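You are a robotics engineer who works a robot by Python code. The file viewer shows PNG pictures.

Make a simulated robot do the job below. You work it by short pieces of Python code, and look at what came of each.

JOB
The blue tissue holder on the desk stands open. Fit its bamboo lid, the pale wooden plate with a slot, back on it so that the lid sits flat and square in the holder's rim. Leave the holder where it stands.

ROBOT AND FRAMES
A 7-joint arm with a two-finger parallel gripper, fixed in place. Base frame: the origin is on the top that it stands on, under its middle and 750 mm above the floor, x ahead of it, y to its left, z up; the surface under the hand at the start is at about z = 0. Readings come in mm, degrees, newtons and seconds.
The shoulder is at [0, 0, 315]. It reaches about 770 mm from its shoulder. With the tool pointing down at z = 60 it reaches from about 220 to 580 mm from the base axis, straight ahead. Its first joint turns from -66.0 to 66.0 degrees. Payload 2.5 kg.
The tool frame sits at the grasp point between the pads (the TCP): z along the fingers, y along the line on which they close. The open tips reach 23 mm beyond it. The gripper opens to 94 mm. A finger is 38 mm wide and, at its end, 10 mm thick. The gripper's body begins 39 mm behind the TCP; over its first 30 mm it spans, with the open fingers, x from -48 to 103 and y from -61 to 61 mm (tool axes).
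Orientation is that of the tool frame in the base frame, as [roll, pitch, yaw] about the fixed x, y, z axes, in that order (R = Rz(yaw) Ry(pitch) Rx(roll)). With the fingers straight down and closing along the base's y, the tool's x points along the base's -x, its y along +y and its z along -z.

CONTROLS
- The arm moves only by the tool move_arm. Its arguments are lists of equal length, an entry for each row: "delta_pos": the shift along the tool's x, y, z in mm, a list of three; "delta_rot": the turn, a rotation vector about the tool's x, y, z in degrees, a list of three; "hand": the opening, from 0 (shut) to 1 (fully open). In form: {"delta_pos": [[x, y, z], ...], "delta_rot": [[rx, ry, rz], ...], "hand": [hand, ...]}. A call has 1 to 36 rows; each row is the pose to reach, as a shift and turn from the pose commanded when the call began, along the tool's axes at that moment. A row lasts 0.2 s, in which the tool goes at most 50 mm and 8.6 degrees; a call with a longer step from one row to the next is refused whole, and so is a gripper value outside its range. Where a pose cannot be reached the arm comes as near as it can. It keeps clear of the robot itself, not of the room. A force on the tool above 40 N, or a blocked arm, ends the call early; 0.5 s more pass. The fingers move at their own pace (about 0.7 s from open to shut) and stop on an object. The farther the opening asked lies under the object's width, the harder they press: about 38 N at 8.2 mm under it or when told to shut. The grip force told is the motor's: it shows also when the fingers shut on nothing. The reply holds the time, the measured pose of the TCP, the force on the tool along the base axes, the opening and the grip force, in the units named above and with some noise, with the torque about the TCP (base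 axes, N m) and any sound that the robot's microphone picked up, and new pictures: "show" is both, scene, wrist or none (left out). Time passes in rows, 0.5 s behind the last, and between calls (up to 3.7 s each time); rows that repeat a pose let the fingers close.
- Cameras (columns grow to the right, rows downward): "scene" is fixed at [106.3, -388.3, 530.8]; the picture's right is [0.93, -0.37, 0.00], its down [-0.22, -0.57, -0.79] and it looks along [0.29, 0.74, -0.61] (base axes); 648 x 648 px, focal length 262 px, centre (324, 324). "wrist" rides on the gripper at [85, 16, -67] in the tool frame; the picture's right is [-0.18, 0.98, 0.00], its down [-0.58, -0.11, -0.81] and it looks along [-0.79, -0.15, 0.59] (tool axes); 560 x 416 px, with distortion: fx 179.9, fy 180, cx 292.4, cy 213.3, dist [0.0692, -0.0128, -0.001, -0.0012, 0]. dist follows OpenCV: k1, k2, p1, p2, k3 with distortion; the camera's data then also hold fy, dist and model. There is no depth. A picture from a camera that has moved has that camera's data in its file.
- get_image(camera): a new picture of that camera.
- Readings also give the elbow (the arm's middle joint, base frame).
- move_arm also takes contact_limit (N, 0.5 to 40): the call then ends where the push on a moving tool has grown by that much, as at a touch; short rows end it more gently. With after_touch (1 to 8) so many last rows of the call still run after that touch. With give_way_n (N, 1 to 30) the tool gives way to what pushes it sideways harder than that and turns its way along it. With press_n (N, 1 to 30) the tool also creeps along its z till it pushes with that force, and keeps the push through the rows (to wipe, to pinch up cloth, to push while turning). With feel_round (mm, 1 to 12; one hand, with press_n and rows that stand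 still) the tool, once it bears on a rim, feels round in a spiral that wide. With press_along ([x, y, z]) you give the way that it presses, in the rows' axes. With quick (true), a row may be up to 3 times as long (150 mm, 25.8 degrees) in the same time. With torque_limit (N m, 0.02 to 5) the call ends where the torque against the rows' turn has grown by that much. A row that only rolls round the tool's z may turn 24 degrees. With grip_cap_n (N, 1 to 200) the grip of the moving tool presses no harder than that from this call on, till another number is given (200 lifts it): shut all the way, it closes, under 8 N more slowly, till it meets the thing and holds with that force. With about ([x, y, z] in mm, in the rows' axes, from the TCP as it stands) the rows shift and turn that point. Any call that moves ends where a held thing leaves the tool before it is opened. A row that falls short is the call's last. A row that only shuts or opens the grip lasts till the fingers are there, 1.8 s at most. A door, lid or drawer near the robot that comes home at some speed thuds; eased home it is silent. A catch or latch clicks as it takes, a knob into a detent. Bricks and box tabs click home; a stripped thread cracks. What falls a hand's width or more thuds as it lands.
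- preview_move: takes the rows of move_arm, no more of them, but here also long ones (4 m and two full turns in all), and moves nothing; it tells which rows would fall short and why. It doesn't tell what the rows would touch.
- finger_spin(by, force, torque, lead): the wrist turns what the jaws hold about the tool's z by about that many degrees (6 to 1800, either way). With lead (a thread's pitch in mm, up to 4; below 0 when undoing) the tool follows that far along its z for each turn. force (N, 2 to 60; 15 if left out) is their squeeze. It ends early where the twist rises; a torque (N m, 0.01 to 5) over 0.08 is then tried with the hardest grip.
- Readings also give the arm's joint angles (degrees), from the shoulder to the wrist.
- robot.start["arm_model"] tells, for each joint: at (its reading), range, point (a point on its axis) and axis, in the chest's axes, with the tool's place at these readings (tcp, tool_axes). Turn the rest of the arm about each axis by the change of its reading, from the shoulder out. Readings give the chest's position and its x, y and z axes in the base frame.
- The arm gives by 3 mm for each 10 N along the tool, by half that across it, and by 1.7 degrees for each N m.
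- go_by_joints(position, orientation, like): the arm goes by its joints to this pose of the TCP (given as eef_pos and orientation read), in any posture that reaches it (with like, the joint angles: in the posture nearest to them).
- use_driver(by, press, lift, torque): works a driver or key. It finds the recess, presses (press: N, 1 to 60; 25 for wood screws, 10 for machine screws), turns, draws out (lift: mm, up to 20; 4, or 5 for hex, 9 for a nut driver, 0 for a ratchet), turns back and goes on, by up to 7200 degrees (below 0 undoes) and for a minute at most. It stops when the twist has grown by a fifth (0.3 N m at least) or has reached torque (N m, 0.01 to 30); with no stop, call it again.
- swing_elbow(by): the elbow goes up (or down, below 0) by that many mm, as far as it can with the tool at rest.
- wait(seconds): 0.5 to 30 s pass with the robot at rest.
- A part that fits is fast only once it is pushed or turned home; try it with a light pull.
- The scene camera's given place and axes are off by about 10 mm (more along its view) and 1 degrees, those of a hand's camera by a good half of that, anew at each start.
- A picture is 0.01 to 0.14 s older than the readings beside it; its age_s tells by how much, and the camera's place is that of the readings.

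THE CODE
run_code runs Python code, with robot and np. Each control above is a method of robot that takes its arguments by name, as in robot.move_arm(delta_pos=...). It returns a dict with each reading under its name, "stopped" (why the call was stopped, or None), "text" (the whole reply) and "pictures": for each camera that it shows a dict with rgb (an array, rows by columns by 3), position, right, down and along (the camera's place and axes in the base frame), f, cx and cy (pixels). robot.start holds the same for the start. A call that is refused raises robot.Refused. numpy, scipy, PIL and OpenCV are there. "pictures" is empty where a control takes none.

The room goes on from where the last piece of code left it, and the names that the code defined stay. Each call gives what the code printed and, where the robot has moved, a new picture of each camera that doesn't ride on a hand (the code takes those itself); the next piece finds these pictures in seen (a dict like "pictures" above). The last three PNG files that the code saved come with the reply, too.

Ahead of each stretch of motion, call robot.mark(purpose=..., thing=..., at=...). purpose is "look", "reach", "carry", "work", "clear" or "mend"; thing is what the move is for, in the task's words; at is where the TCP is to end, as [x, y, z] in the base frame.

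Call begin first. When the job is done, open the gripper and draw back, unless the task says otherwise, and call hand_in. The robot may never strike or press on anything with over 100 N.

Request:
begin()

```text
The code runs in /workdir/runs/start0.
clock: 0.0
eef_pos: [414.4, 29.1, 340.7]
orientation: [-180.0, 0.0, 179.9]
contact_force: [-0.7, -0.4, 0.4]
wrist_torque: [0.03, -0.01, 0.02]
width: 94.0
gripper_force: 0.1
joint angles: [-3.9, 19.1, 0.0, 91.0, 0.0, 69.9, 3.9]
elbow: [126.3, 8.9, 587.7]
chest position: [0.5, -0.1, 315.5]
chest axes: [[1.0, 0.0, 0.0], [0.0, 1.0, 0.0], [0.0, 0.0, 1.0]]
at 0 s; pictures: scene
```

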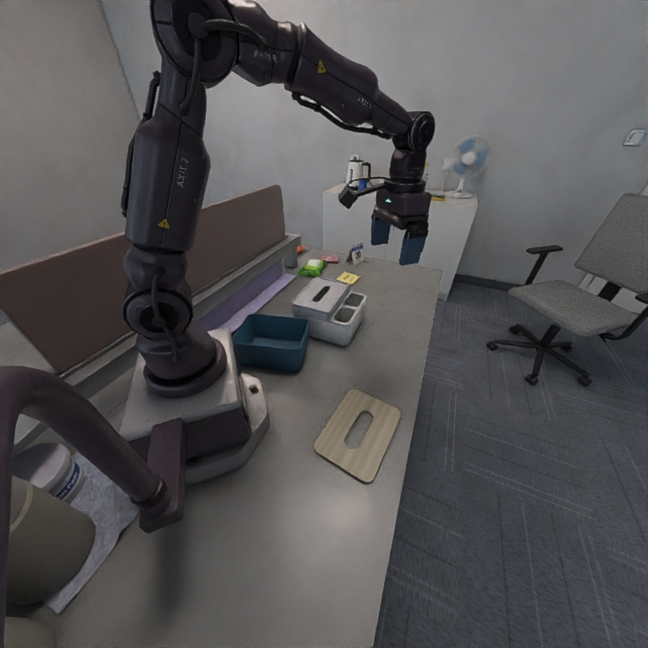

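```python
from PIL import Image
import cv2
print(robot.start.keys())
print(robot.start['arm_model'])
s=robot.get_image(camera='scene'); w=robot.get_image(camera='wrist')
print(s['text']); print(w['text'])
S0=s['pictures']['scene']; W0=w['pictures']['wrist']
for p in (S0,W0):
    print({k:v for k,v in p.items() if k!='rgb'})
def save(p,name,box=None,sc=2):
    im=Image.fromarray(p['rgb'] if isinstance(p,dict) else p)
    if box: im=im.crop(box)
    im=im.resize((int(im.width*sc),int(im.height*sc)),Image.BICUBIC); im.save(name)
save(S0,'s.png',(200,250,440,500),4)
save(W0,'w.png',None,2)
```

```text
dict_keys(['stopped', 'text', 'clock', 'eef_pos', 'orientation', 'contact_force', 'wrist_torque', 'width', 'gripper_force', 'joint angles', 'elbow', 'chest position', 'chest axes', 'pictures', 'arm_model'])
{'at': [-3.93, 19.14, -0.02, 90.99, 0.0, 69.87, 3.91], 'range': [[-64.0, 64.0], [-84.0, 118.0], [-147.0, 147.0], [2.0, 147.0], [-164.0, 164.0], [-115.0, 115.0], [-172.0, 172.0]], 'point': [[0.0, 0.0, -115.0], [0.0, 0.0, 0.0], [29.4, 2.0, 85.0], [123.9, 8.5, 274.5], [223.2, 15.3, 267.1], [414.3, 28.3, 196.9], [414.3, 28.3, 132.9]], 'axis': [[0.0, 0.0, -1.0], [-0.0685, 0.9977, 0.0], [0.3271, 0.0225, 0.9447], [-0.0682, 0.9977, -0.0001], [0.9367, 0.064, -0.3442], [-0.0682, 0.9977, -0.0001], [0.0001, -0.0001, -1.0]], 'slides': [False, False, False, False, False, False, False], 'tcp': [414.3, 28.3, 25.9], 'tool_axes': [[-1.0, 0.0, -0.0001], [0.0, 1.0, -0.0001], [0.0001, -0.0001, -1.0]]}
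taken
taken
{'position': array([ 106.3, -388.3,  530.8]), 'right': array([ 0.9301, -0.3674,  0.    ]), 'down': array([-0.2237, -0.5663, -0.7932]), 'along': array([ 0.2914,  0.7378, -0.6089]), 'f': 262.1, 'cx': 324.0, 'cy': 324.0, 'age_s': 0.039}
{'position': array([329.8,  43.8, 408.3]), 'right': array([1.846e-01, 9.828e-01, 5.000e-04]), 'down': array([ 0.5819, -0.1097,  0.8058]), 'along': array([ 0.7921, -0.1485, -0.5922]), 'f': 179.9, 'cx': 292.4, 'cy': 213.3, 'fy': 180.0, 'dist': array([ 0.0692, -0.0128, -0.001 , -0.0012,  0.    ]), 'model': 'radial', 'age_s': 0.054}
at 0 s; pictures: s.png, w.png
```

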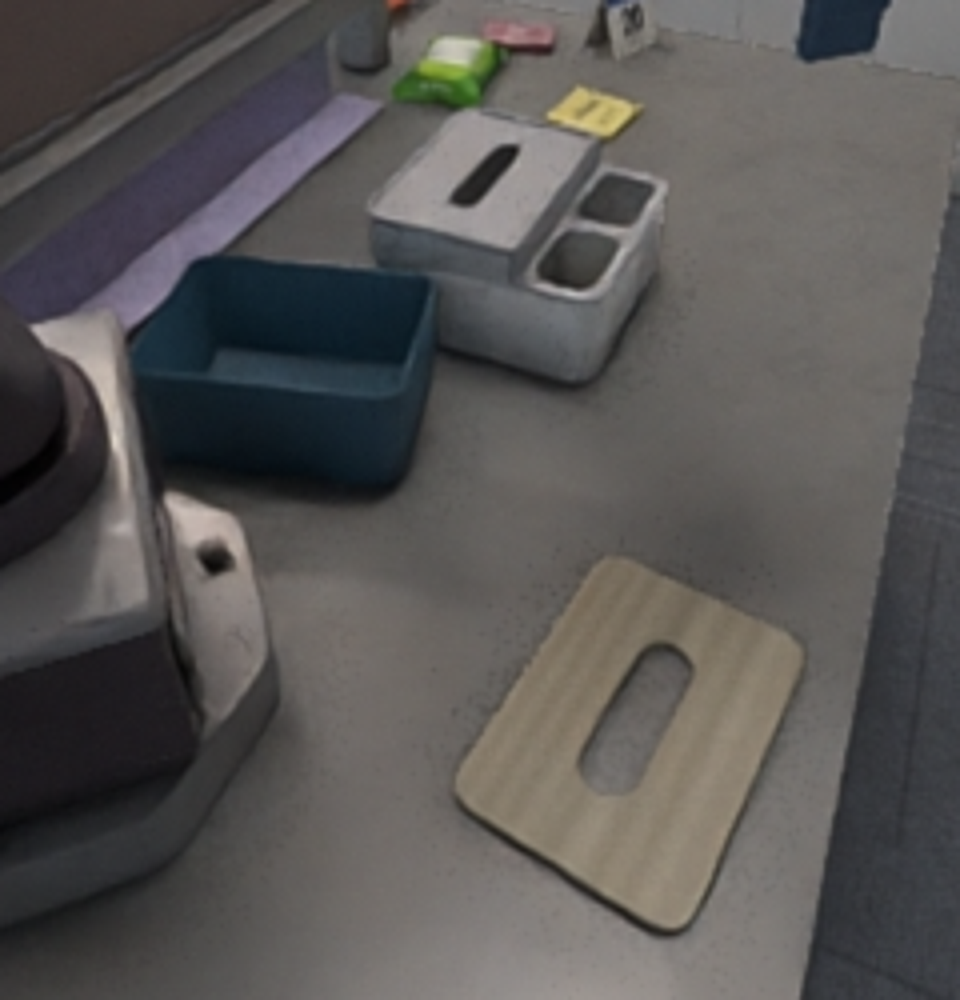

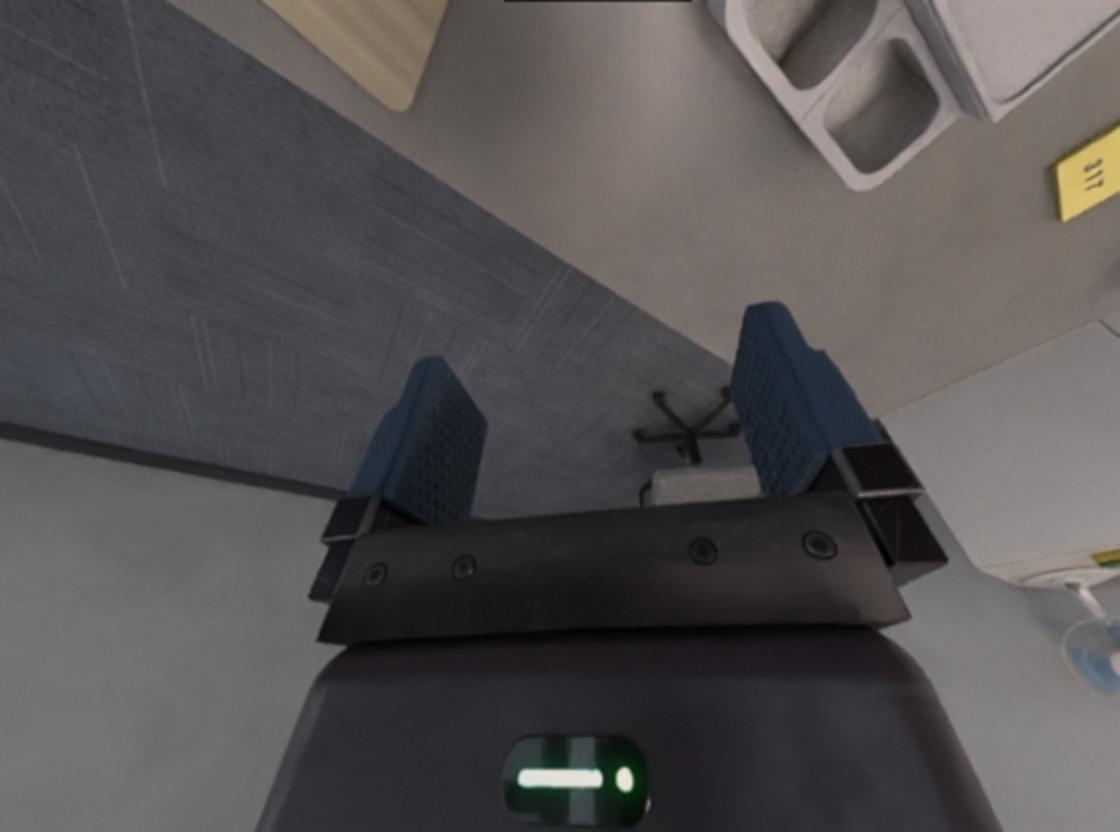

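```python
def avg(cam,n=8):
    ps=[robot.get_image(camera=cam)['pictures'][cam] for _ in range(n)]
    p=dict(ps[-1]); p['rgb']=np.mean([q['rgb'].astype(float) for q in ps],0).round().astype(np.uint8)
    for k in ('position','right','down','along'): p[k]=np.mean([q[k] for q in ps],0)
    return p
def ray(p,uv):
    uv=np.atleast_2d(np.array(uv,float))
    if 'dist' in p:
        K=np.array([[p['f'],0,p['cx']],[0,p['fy'],p['cy']],[0,0,1]])
        n=cv2.undistortPoints(uv.reshape(-1,1,2),K,p['dist']).reshape(-1,2)
    else: n=(uv-[p['cx'],p['cy']])/p['f']
    return n[:,:1]*p['right']+n[:,1:]*p['down']+p['along']
def onz(p,uv,z):
    d=ray(p,uv); t=(z-p['position'][2])/d[:,2]
    return p['position']+t[:,None]*d
def proj(p,X):
    X=np.atleast_2d(np.array(X,float))-p['position']
    c=np.stack([X@p['right'],X@p['down'],X@p['along']],1)
    K=np.array([[p['f'],0,p['cx']],[0,p.get('fy',p['f']),p['cy']],[0,0,1]])
    return cv2.projectPoints(c,np.zeros(3),np.zeros(3),K,p.get('dist',np.zeros(5)))[0].reshape(-1,2)
def ortho(p,z,x0,x1,y0,y1,sc=3):
    xs=np.arange(x0,x1,1/sc); ys=np.arange(y1,y0,-1/sc)
    X,Y=np.meshgrid(xs,ys); P=np.stack([X.ravel(),Y.ravel(),np.full(X.size,z)],1)
    uv=proj(p,P).astype(np.float32)
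    uv[((P-p['position'])@p['along'])<5]=-10
    im=cv2.remap(p['rgb'],uv[:,0].reshape(X.shape),uv[:,1].reshape(X.shape),cv2.INTER_CUBIC)
    return im
def grid(im,x0,x1,y0,y1,sc,st=20):
    im=im.copy()
    for x in range(int(np.ceil(x0/st)*st),x1,st):
        u=int((x-x0)*sc); cv2.line(im,(u,0),(u,8),(255,255,0),1); cv2.putText(im,str(x),(u-10,20),0,0.35,(255,255,0))
        for y in range(int(np.ceil(y0/st)*st),y1,st):
            cv2.circle(im,(u,int((y1-y)*sc)),1,(255,0,0),-1)
    for y in range(int(np.ceil(y0/st)*st),y1,st):
        v=int((y1-y)*sc); cv2.putText(im,str(y),(0,v+4),0,0.35,(255,255,0))
    return im
S0=avg('scene'); W0=avg('wrist')
print(robot.get_image(camera='scene').get('clock'))
save(grid(ortho(S0,5,200,460,-240,20,3),200,460,-240,20,3),'o1.png',sc=1)
save(S0,'s.png',(220,300,330,390),9)
save(S0,'s2.png',(305,380,410,490),9)
```

```text
None
at 0 s; pictures: o1.png, s.png, s2.png
```

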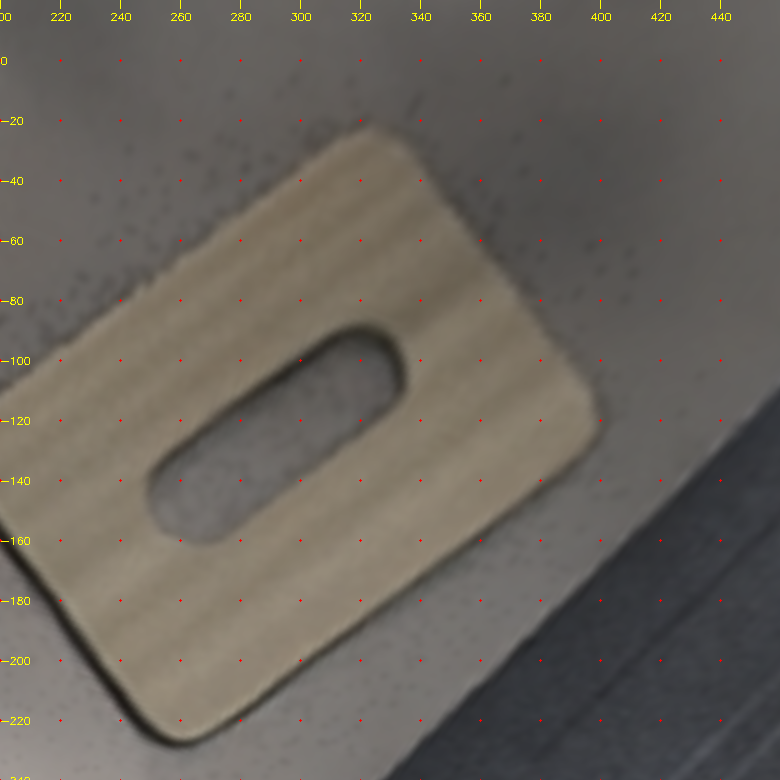

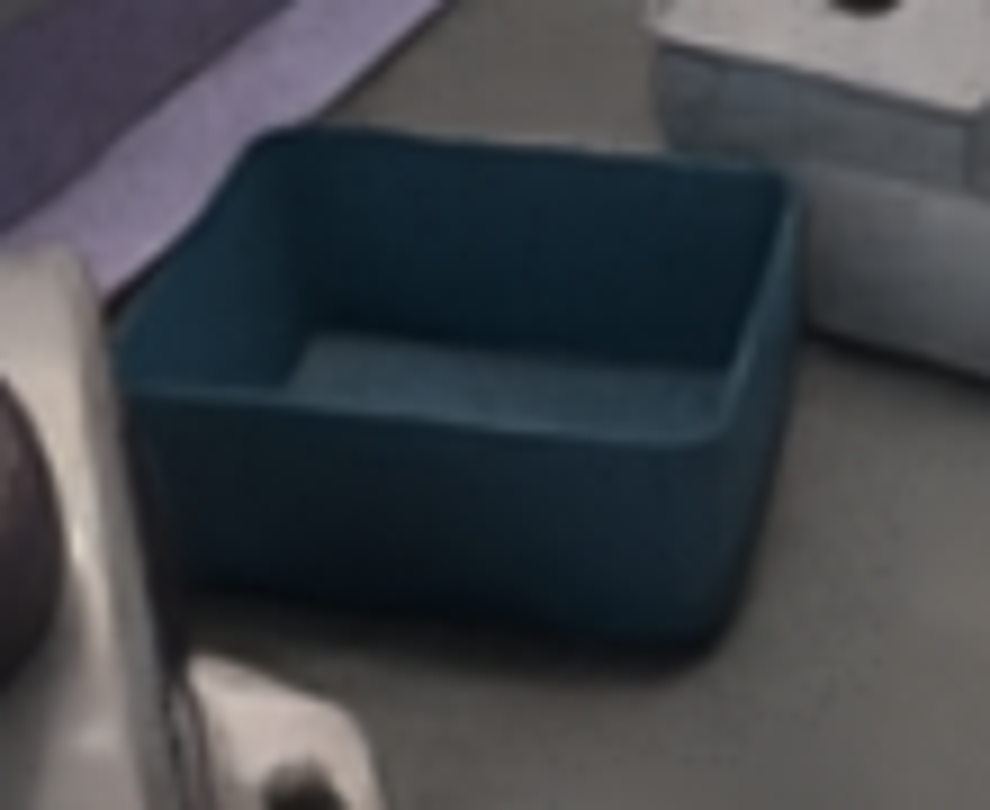

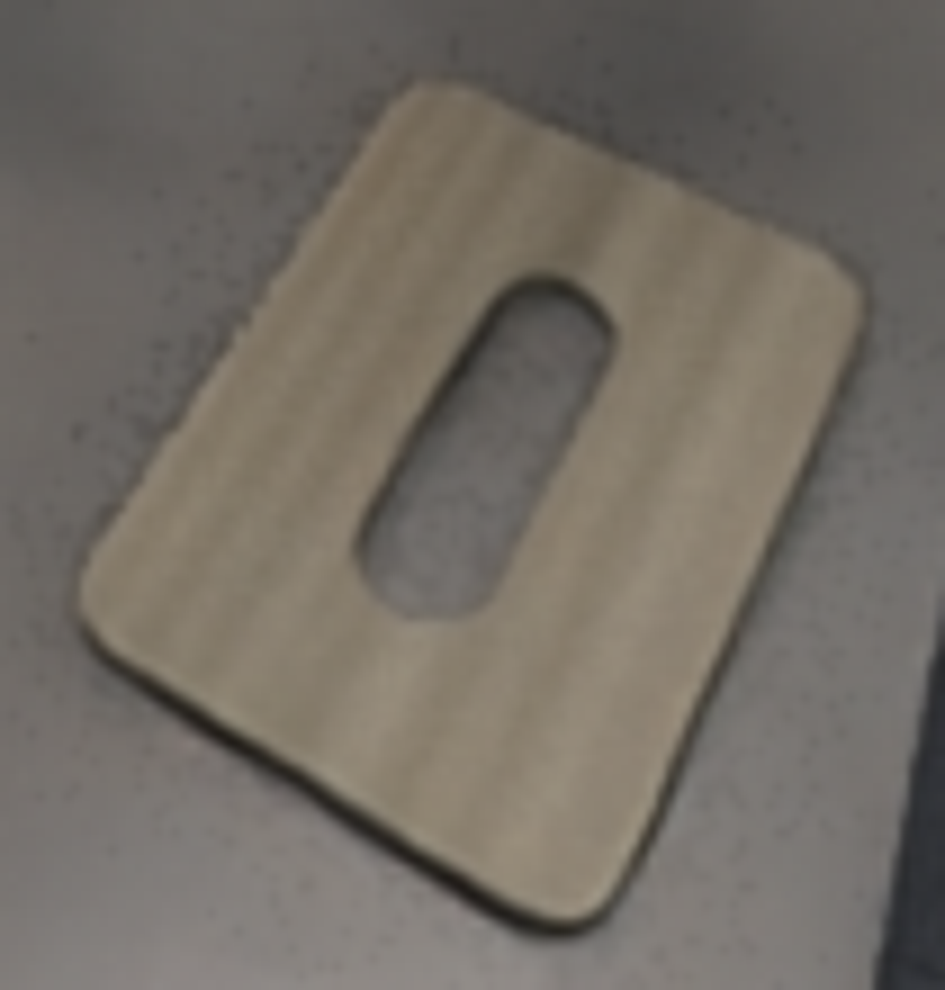

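```python
c=np.array([(265,125),(800,168),(725,450),(105,385)])/9+[220,300]-0.5
for z in (70,80,90):
    P=onz(S0,c,z); print(z,P.round(0).tolist(),[round(np.linalg.norm(P[i]-P[(i+1)%4])) for i in range(4)],P.mean(0))
print(onz(S0,np.array([(710,665)])/9+[220,300]-0.5,0))
def bright(im,g=0.6): return (255*(im/255.)**g).astype(np.uint8)
save(grid(bright(ortho(S0,80,40,340,20,300,3)),40,340,20,300,3),'o1.png',sc=1)
save(grid(ortho(W0,5,200,460,-240,20,3),200,460,-240,20,3),'o2.png',sc=1)
save(bright(S0['rgb'],0.5),'s.png',(220,300,330,390),9)
```

```text
70 [[134.0, 304.0, 70.0], [294.0, 214.0, 70.0], [230.0, 93.0, 70.0], [69.0, 186.0, 70.0]] [184, 137, 186, 134] [181.77189156 199.07823137  70.        ]
80 [[133.0, 288.0, 80.0], [290.0, 201.0, 80.0], [228.0, 82.0, 80.0], [70.0, 174.0, 80.0]] [180, 134, 182, 131] [180.1340467  186.33130794  80.        ]
90 [[132.0, 273.0, 90.0], [286.0, 187.0, 90.0], [225.0, 72.0, 90.0], [71.0, 161.0, 90.0]] [176, 131, 178, 128] [178.49620183 173.58438452  90.        ]
[[217.1417265   78.54275671   0.        ]]
at 0 s; pictures: o1.png, o2.png, s.png
```

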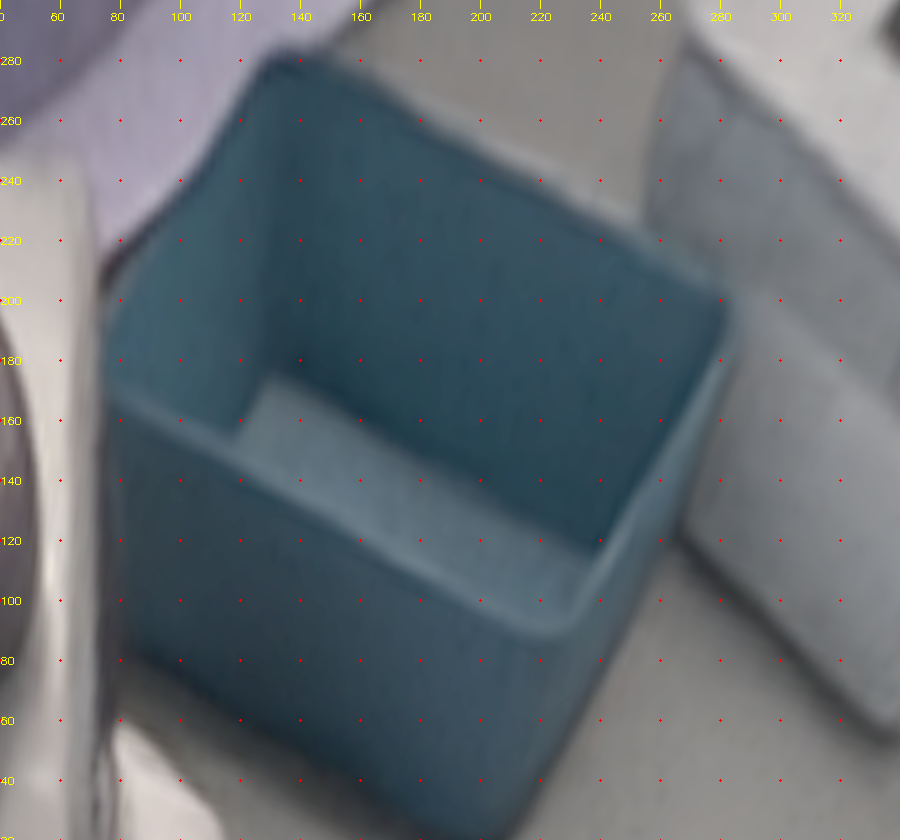

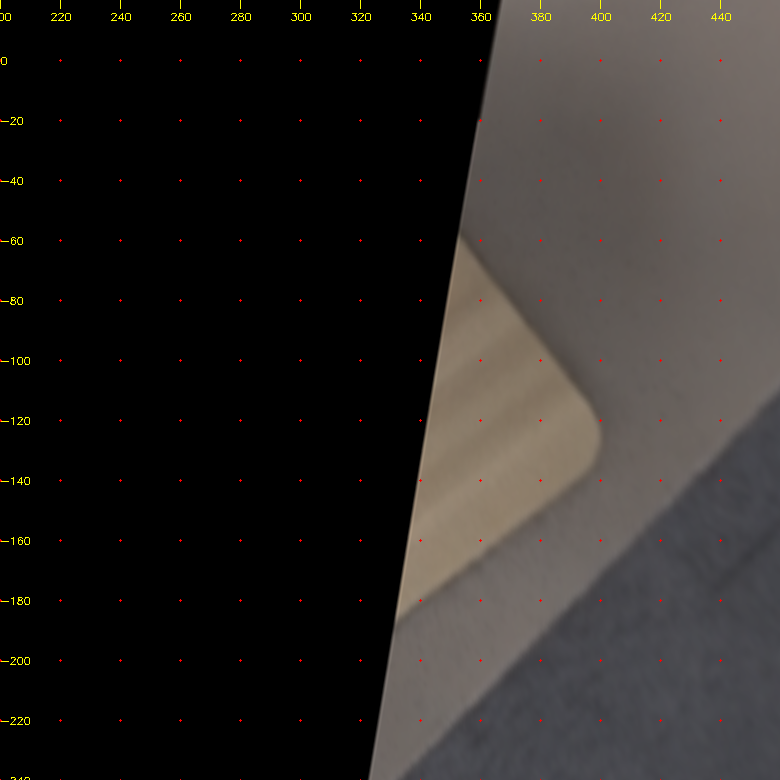

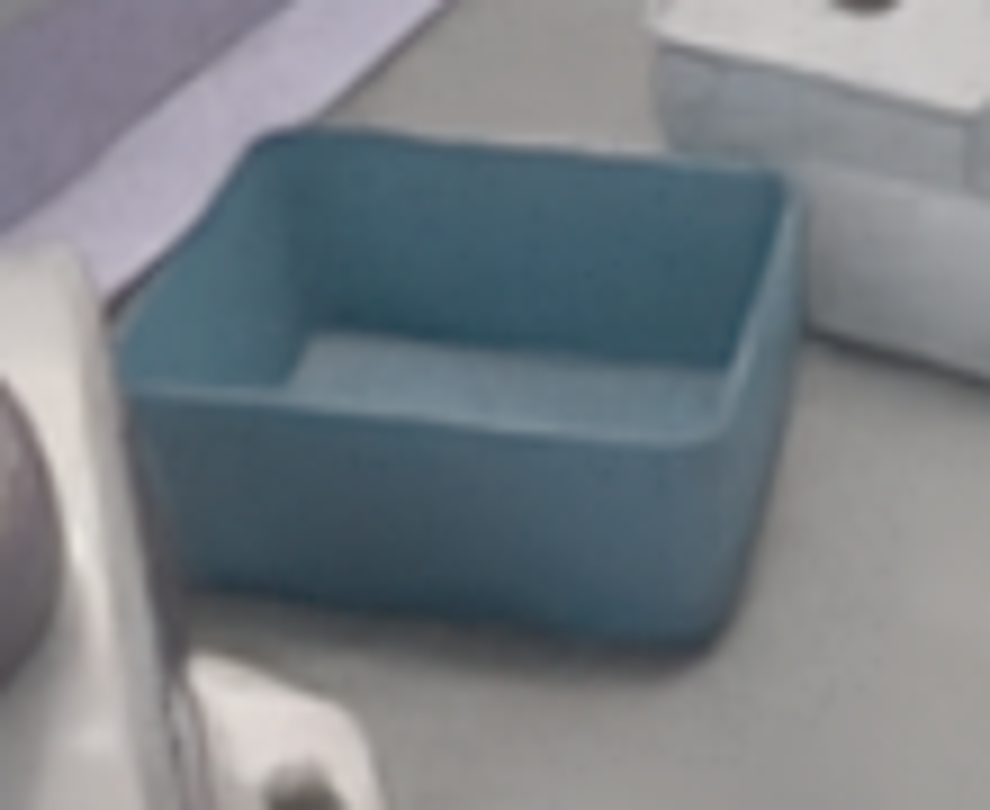

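```python
from scipy.spatial.transform import Rotation as Rot, Slerp
from scipy.interpolate import PchipInterpolator
def RY(yaw): return Rot.from_euler('xyz',[180,0,yaw],degrees=True)
cmd={'p':np.array([414.4,28.6,340.9]),'R':RY(180.0)}
def rows_to(wps,R1,h0,h1,step=35,astep=7,n=None,ease=True):
    P=np.array([cmd['p']]+[np.array(w,float) for w in wps])
    s=np.r_[0,np.cumsum(np.linalg.norm(np.diff(P,axis=0),axis=1)+1e-6)]
    f=PchipInterpolator(s/s[-1],P)
    rv=(cmd['R'].inv()*R1).as_rotvec(degrees=True)
    if n is None: n=int(np.ceil(max(s[-1]/step,np.linalg.norm(rv)/astep,1)*(1.3 if ease else 1)))
    t=np.arange(1,n+1)/n
    if ease: t=0.5*t+0.5*(3*t**2-2*t**3)
    return dict(delta_pos=cmd['R'].inv().apply(f(t)-cmd['p']).tolist(),delta_rot=(t[:,None]*rv).tolist(),hand=(h0+(h1-h0)*t).tolist())
def go(wps,R1,h0,h1,step=35,astep=7,n=None,ease=True,**kw):
    r=robot.move_arm(**rows_to(wps,R1,h0,h1,step,astep,n,ease),**kw)
    if r['stopped']:
        cmd['p']=np.array(r['eef_pos'],float); cmd['R']=Rot.from_euler('xyz',r['orientation'],degrees=True)
    else: cmd['p']=np.array(wps[-1],float); cmd['R']=R1
    print(r['text']); return r
robot.mark(purpose='reach',thing='bamboo lid',at=[267,-92,25])
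r=go([(285,-75,215)],RY(217),1,0.75)
W1=avg('wrist'); S1=avg('scene')
save(W1,'w.png',None,2)
save(grid(ortho(W1,5,160,420,-240,0,3),160,420,-240,0,3),'o2.png',sc=1)
```

```text
clock: 2.1
eef_pos: [285.3, -76.4, 216.2]
orientation: [179.8, -0.1, -142.8]
contact_force: [0.1, -0.7, -0.3]
wrist_torque: [0.01, -0.02, -0.01]
width: 70.0
gripper_force: 0.0
joint angles: [13.8, 11.5, -1.3, 129.8, 0.4, 38.8, -52.6]
elbow: [85.5, -20.1, 602.8]
joints allow a turn about the tool's z of: [280.0, -130.0]
chest position: [0.5, -0.1, 315.5]
chest axes: [[1.0, 0.0, 0.0], [0.0, 1.0, 0.0], [0.0, 0.0, 1.0]]
at 2 s; pictures: scene, w.png, o2.png
```

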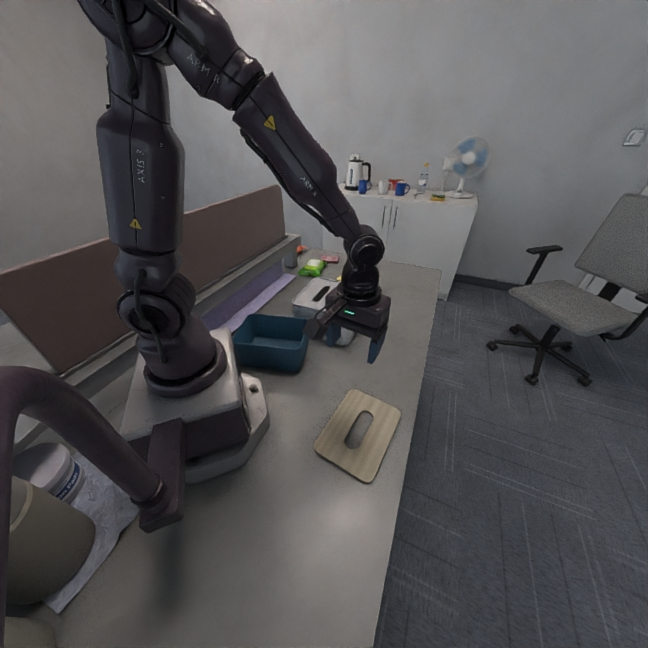

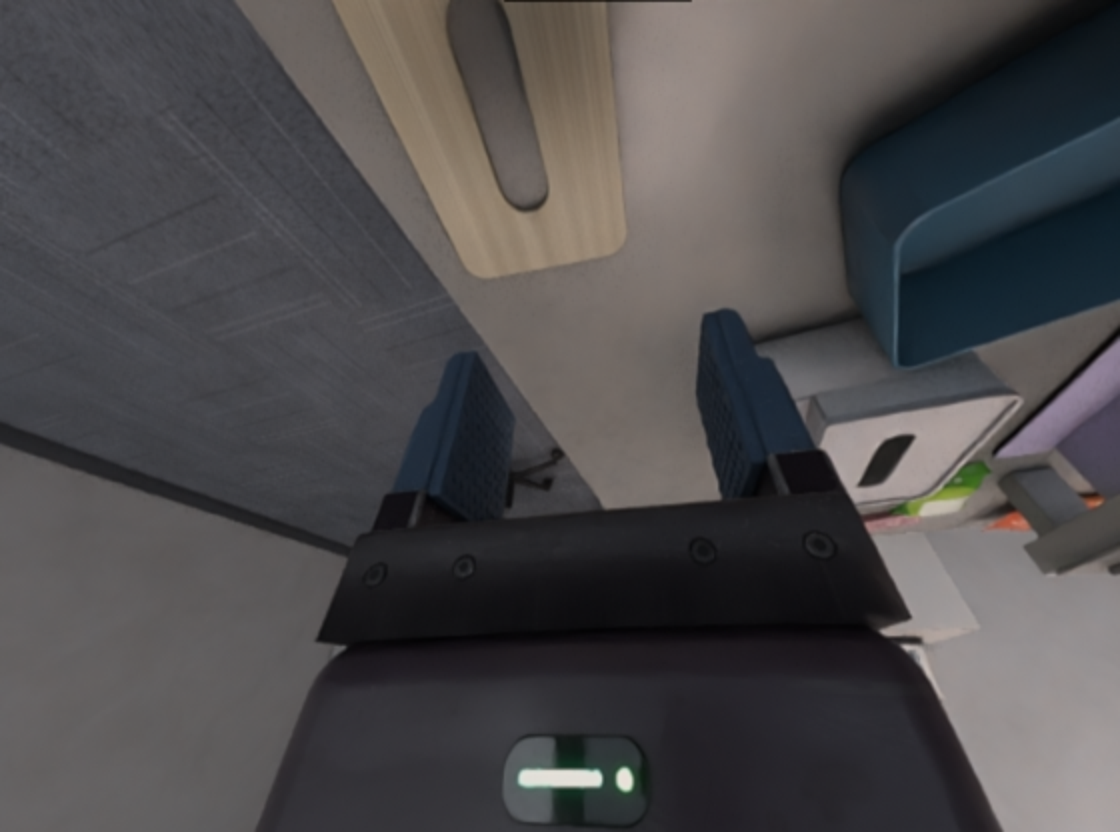

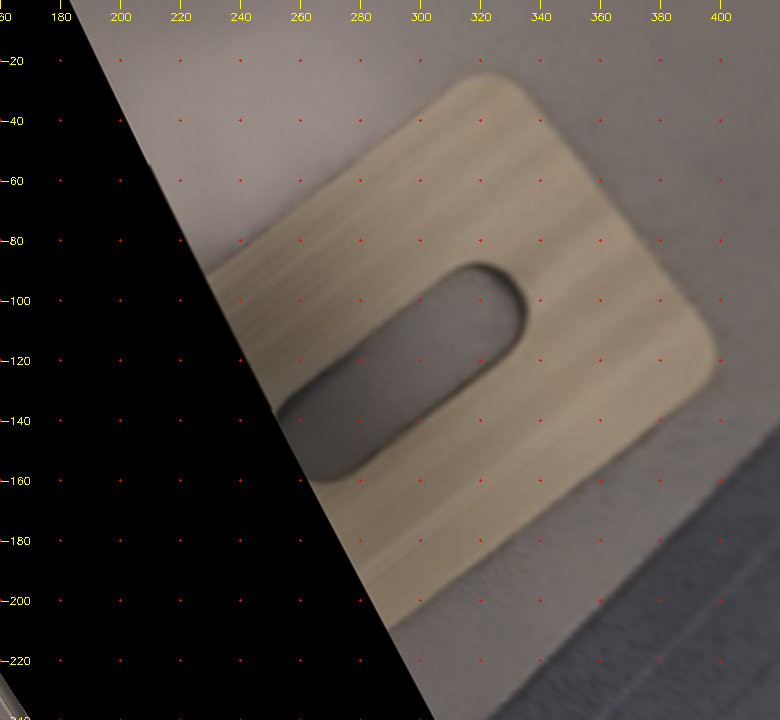

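```python
save(bright(W1['rgb'],0.6),'w.png',(410,0,560,200),6)
save(grid(bright(ortho(W1,80,40,340,20,300,3)),40,340,20,300,3),'o1.png',sc=1)
save(W1,'w2.png',(220,50,330,150),9)
```

```text
at 2 s; pictures: w.png, o1.png, w2.png
```

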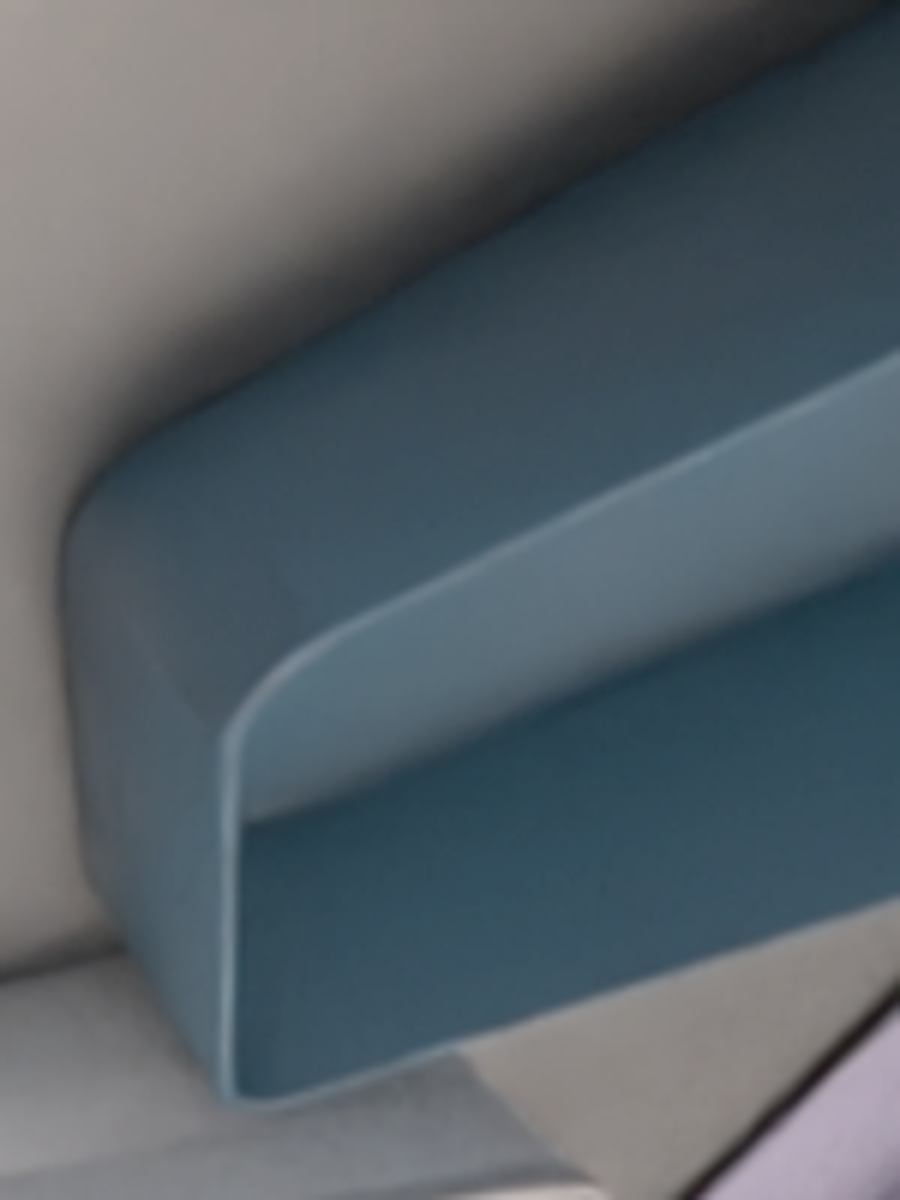

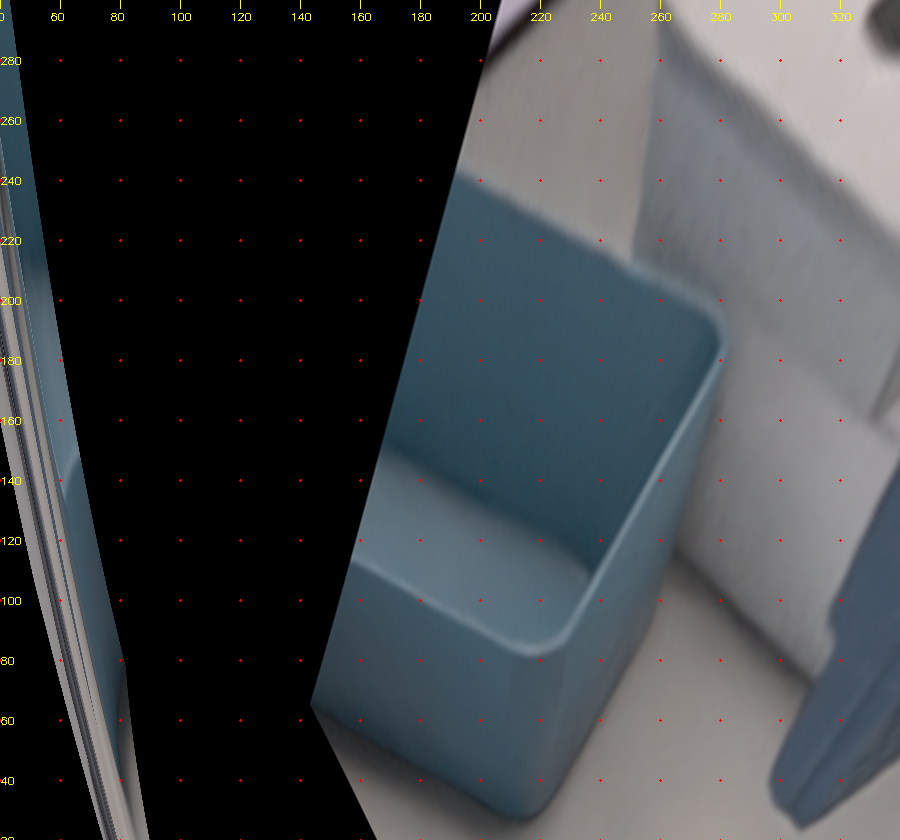

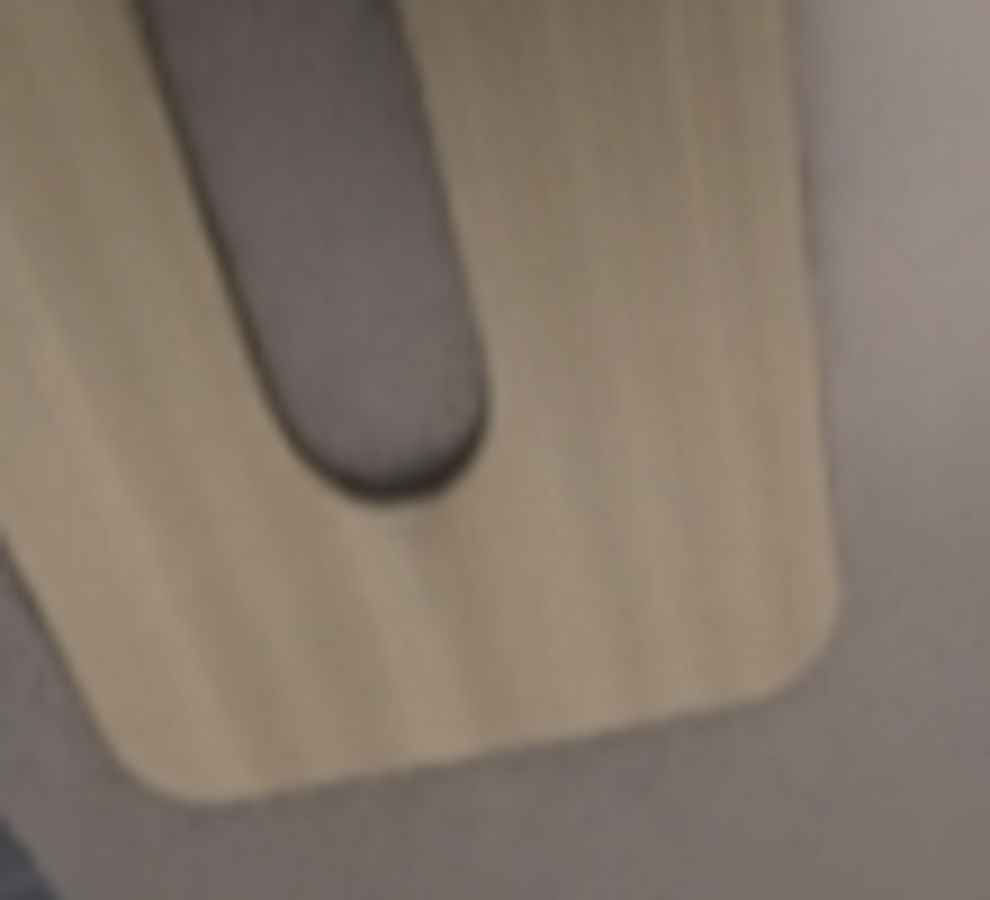

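```python
from scipy.optimize import least_squares
from scipy.ndimage import map_coordinates, gaussian_filter1d
def rrect(L,W,r,ds=3):
    pts=[];ns=[]
    cs=[(L/2-r,W/2-r),(-L/2+r,W/2-r),(-L/2+r,-W/2+r),(L/2-r,-W/2+r)]
    for i,c in enumerate(cs):
        m=max(2,int(r*np.pi/2/ds))
        for a in (np.arange(m)+.5)/m*np.pi/2+i*np.pi/2:
            n=np.array([np.cos(a),np.sin(a)]); pts.append(c+r*n); ns.append(n)
        a=(i+1)*np.pi/2; n=np.array([np.cos(a),np.sin(a)])
        p0=np.array(c)+r*n; p1=np.array(cs[(i+1)%4])+r*n; m=int(np.linalg.norm(p1-p0)/ds)
        for t in (np.arange(m)+.5)/max(m,1): pts.append(p0+t*(p1-p0)); ns.append(n)
    return np.array(pts),np.array(ns)
def sd(P,L,W,r):
    q=np.abs(P)-[L/2-r,W/2-r]
    return np.linalg.norm(np.maximum(q,0),axis=1)+np.minimum(q.max(1),0)-r
def R2(a): a=np.radians(a); return np.array([[np.cos(a),-np.sin(a)],[np.sin(a),np.cos(a)]])
def edges(p,ch,X,N,rng=4,thr=2,mode='fall'):
    uv=proj(p,X); d=proj(p,X+N*0.5)-uv
    T=np.cross(N,[0,0,1.]); t=proj(p,X+T*0.5)-uv; t/=np.linalg.norm(t,axis=1)[:,None]
    n=np.stack([-t[:,1],t[:,0]],1); n*=np.sign((n*d).sum(1))[:,None]
    s=np.arange(-rng-2,rng+2.01,0.1); out=[];idx=[]
    H,Wd=ch.shape; dep=(X-p['position'])@p['along']; dist=np.linalg.norm(X-p['position'],axis=1)
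    for i in range(len(X)):
        q=uv[i]+s[:,None]*n[i]
        if dep[i]<0.42*dist[i] or q.min()<2 or q[:,0].max()>Wd-2 or q[:,1].max()>H-2: continue
        v=gaussian_filter1d(map_coordinates(ch,[q[:,1],q[:,0]],order=1),5)
        g={'fall':-np.gradient(v)*10,'rise':np.gradient(v)*10,'abs':np.abs(np.gradient(v))*10,'ridge':-np.gradient(np.gradient(gaussian_filter1d(v,5)))*100}[mode]
        k=np.argmax(g[20:-20])+20
        if g[k]<thr or k<=20 or k>=len(s)-21: continue
        out.append(q[k]); idx.append(i)
    return np.array(out).reshape(-1,2),np.array(idx,int)
def chroma(p): a=p['rgb'].astype(float); return (a[...,0]+a[...,1])/2-a[...,2]
def lum(p): return p['rgb'].astype(float)@[.3,.59,.11]
def place(pn,cx,cy,a,z):
    P,N=pn; return np.c_[P@R2(a).T+[cx,cy],np.full(len(P),z)],np.c_[N@R2(a).T,np.zeros(len(P))]
def lid_edges(p,c=(292,-124,37,7),rng=4):
    eo,_=edges(p,chroma(p),*place(rrect(180,128,14),*c),rng=rng)
    es,_=edges(p,chroma(p),*place(rrect(100,35,17.4),*c),mode='rise',rng=rng)
    return eo,es
def fitlid(p,eo,es,z):
    A=onz(p,eo,z)[:,:2];B=onz(p,es,z)[:,:2]
    def f(x): return np.r_[sd((A-x[:2])@R2(x[2]),*x[3:6]),sd((B-x[:2])@R2(x[2]),x[6],x[7],x[7]/2),0.01*(x[3]-180)]
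    r=least_squares(f,[292,-124,37,180,128,14,100,35],loss='soft_l1',f_scale=0.5); return r.x.round(2),r.fun.std().round(2)
for p in (S0,W1):
    eo,es=lid_edges(p); print(len(eo),len(es),fitlid(p,eo,es,8))
```

```text
194 78 (array([ 290.98, -126.38,   36.84,  182.59,  131.91,   17.24,   97.4 ,
         33.34]), np.float64(0.48))
124 66 (array([ 292.36, -124.42,   37.55,  179.22,  129.17,   16.76,   97.29,
         32.69]), np.float64(0.32))
at 2 s; pictures: none, as the robot has not moved
```

```python
robot.mark(purpose='reach',thing='bamboo lid',at=[267.6,-92,25])
r=go([(269,-90.5,110),(267.6,-92,50)],RY(217.4),0.75,0.75)
W2=avg('wrist'); S2=avg('scene')
save(W2,'w.png',None,2)
save(S2,'s.png',(290,360,420,490),7)
eo,es=lid_edges(W2,rng=7)
for z in (4,6,8,10): print(z,fitlid(W2,eo,es,z))
print(W2['position'])
```

```text
clock: 4.0
eef_pos: [268.2, -91.4, 49.5]
orientation: [179.9, 0.0, -142.6]
contact_force: [0.2, -0.6, 0.2]
wrist_torque: [0.02, 0.05, -0.02]
width: 70.0
gripper_force: 0.1
joint angles: [19.1, 42.8, 0.0, 131.3, 1.2, 5.9, -57.7]
elbow: [210.0, -72.8, 516.8]
joints allow a turn about the tool's z of: [300.0, -180.0]
chest position: [0.5, -0.1, 315.5]
chest axes: [[1.0, 0.0, 0.0], [0.0, 1.0, 0.0], [0.0, 0.0, 1.0]]
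Traceback (most recent call last):
  File "code7", line 8, in <module>
    for z in (4,6,8,10): print(z,fitlid(W2,eo,es,z))
                                 ~~~~~~^^^^^^^^^^^^
  File "code6", line 43, in fitlid
    A=onz(p,eo,z)[:,:2];B=onz(p,es,z)[:,:2]
      ~~~^^^^^^^^
  File "code2", line 15, in onz
    d=ray(p,uv); t=(z-p['position'][2])/d[:,2]
  File "code2", line 11, in ray
    n=cv2.undistortPoints(uv.reshape(-1,1,2),K,p['dist']).reshape(-1,2)
      ~~~~~~~~~~~~~~~~~~~^^^^^^^^^^^^^^^^^^^^^^^^^^^^^^^^
cv2.error: OpenCV(4.12.0) /io/opencv/modules/calib3d/src/undistort.dispatch.cpp:347: error: (-215:Assertion failed) CV_IS_MAT(_src) && CV_IS_MAT(_dst) && (_src->rows == 1 || _src->cols == 1) && (_dst->rows == 1 || _dst->cols == 1) && _src->cols + _src->rows - 1 == _dst->rows + _dst->cols - 1 && (CV_MAT_TYPE(_src->type) == CV_32FC2 || CV_MAT_TYPE(_src->type) == CV_64FC2) && (CV_MAT_TYPE(_dst->type) == CV_32FC2 || CV_MAT_TYPE(_dst->type) == CV_64FC2) in function 'cvUndistortPointsInternal'
at 5 s; pictures: scene, w.png, s.png
```

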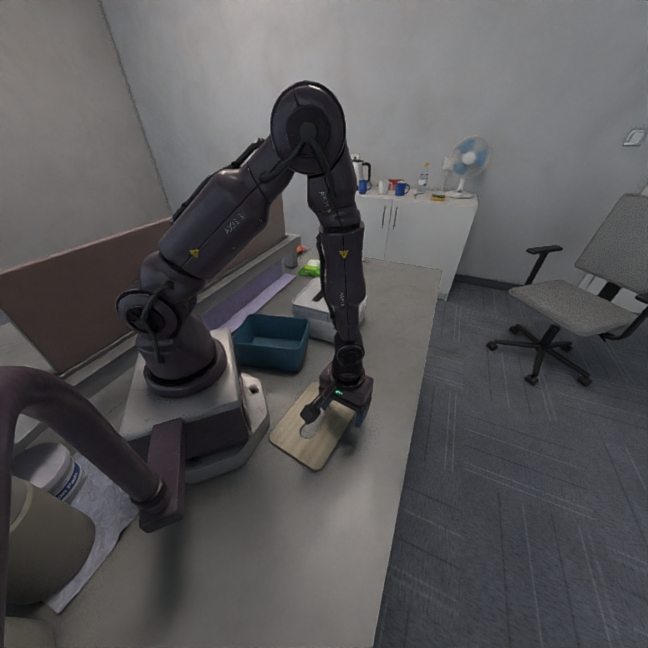

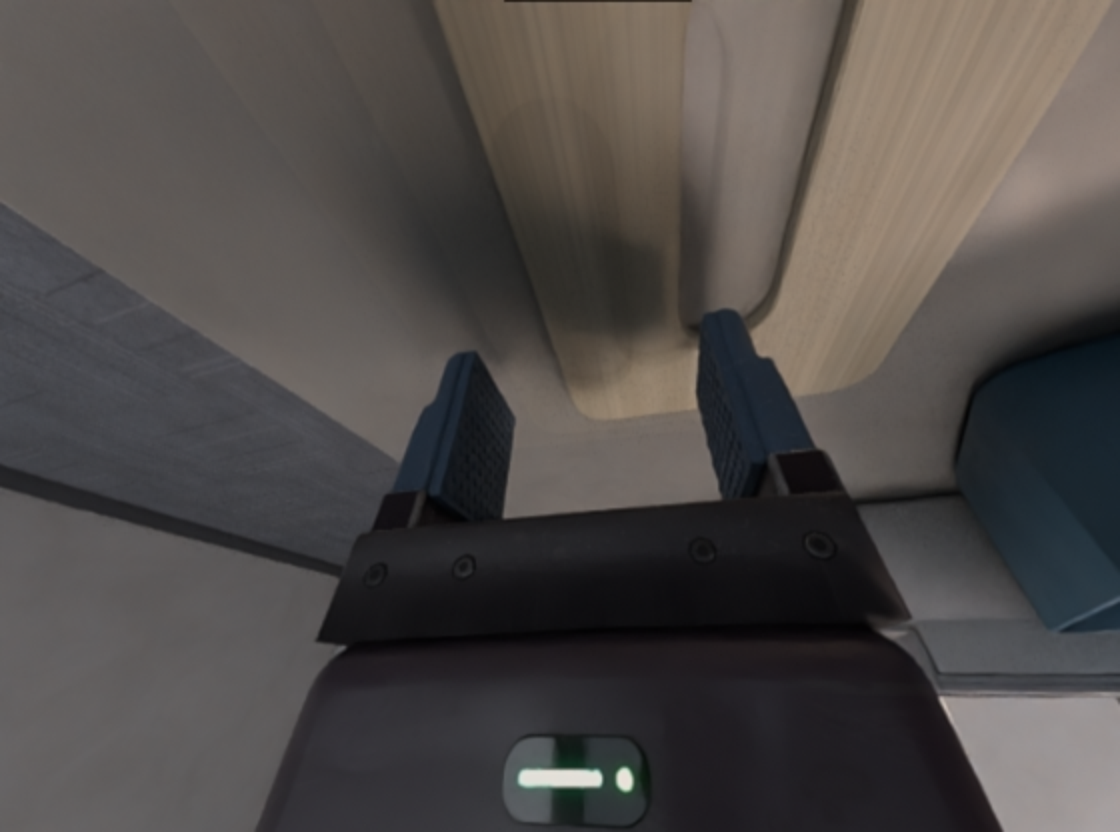

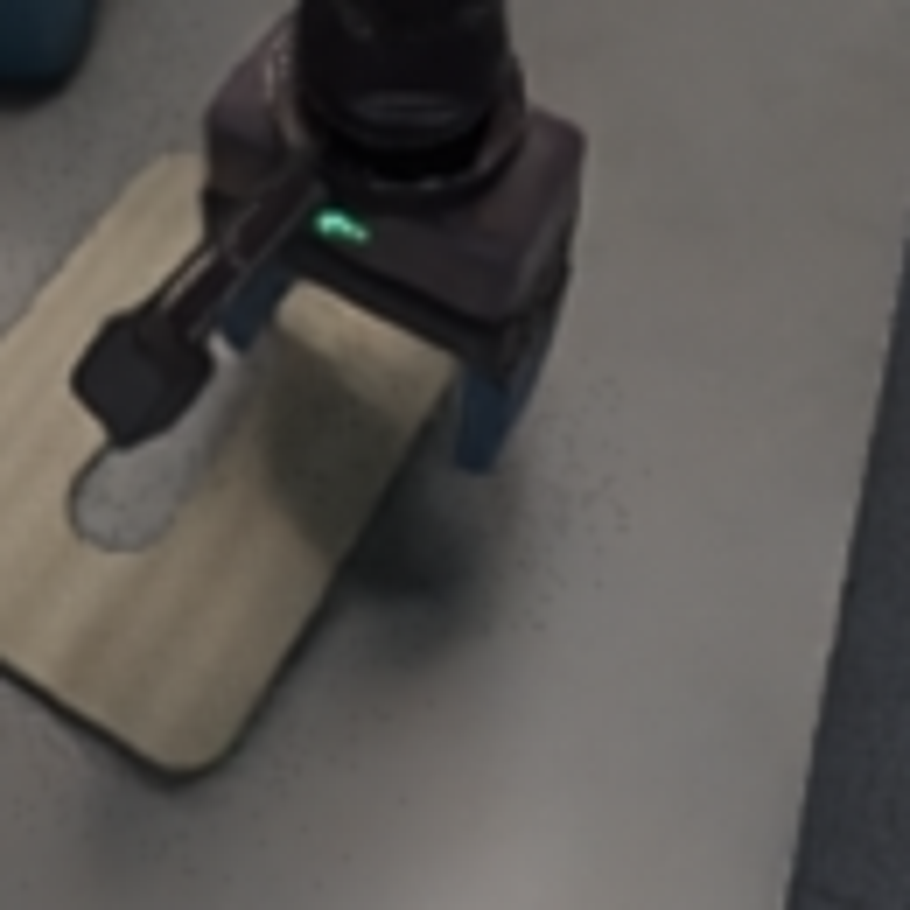

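```python
W2=avg('wrist'); S2=avg('scene')
save(grid(ortho(S2,8,110,370,-190,50,3),110,370,-190,50,3),'o1.png',sc=1)
save(grid(ortho(W2,8,110,370,-190,50,3),110,370,-190,50,3),'o2.png',sc=1)
d=np.abs(S2['rgb'].astype(int)-S0['rgb'].astype(int)).clip(0,60)*4
save(d.astype(np.uint8),'d.png',sc=1.5)
```

```text
at 5 s; pictures: o1.png, o2.png, d.png
```

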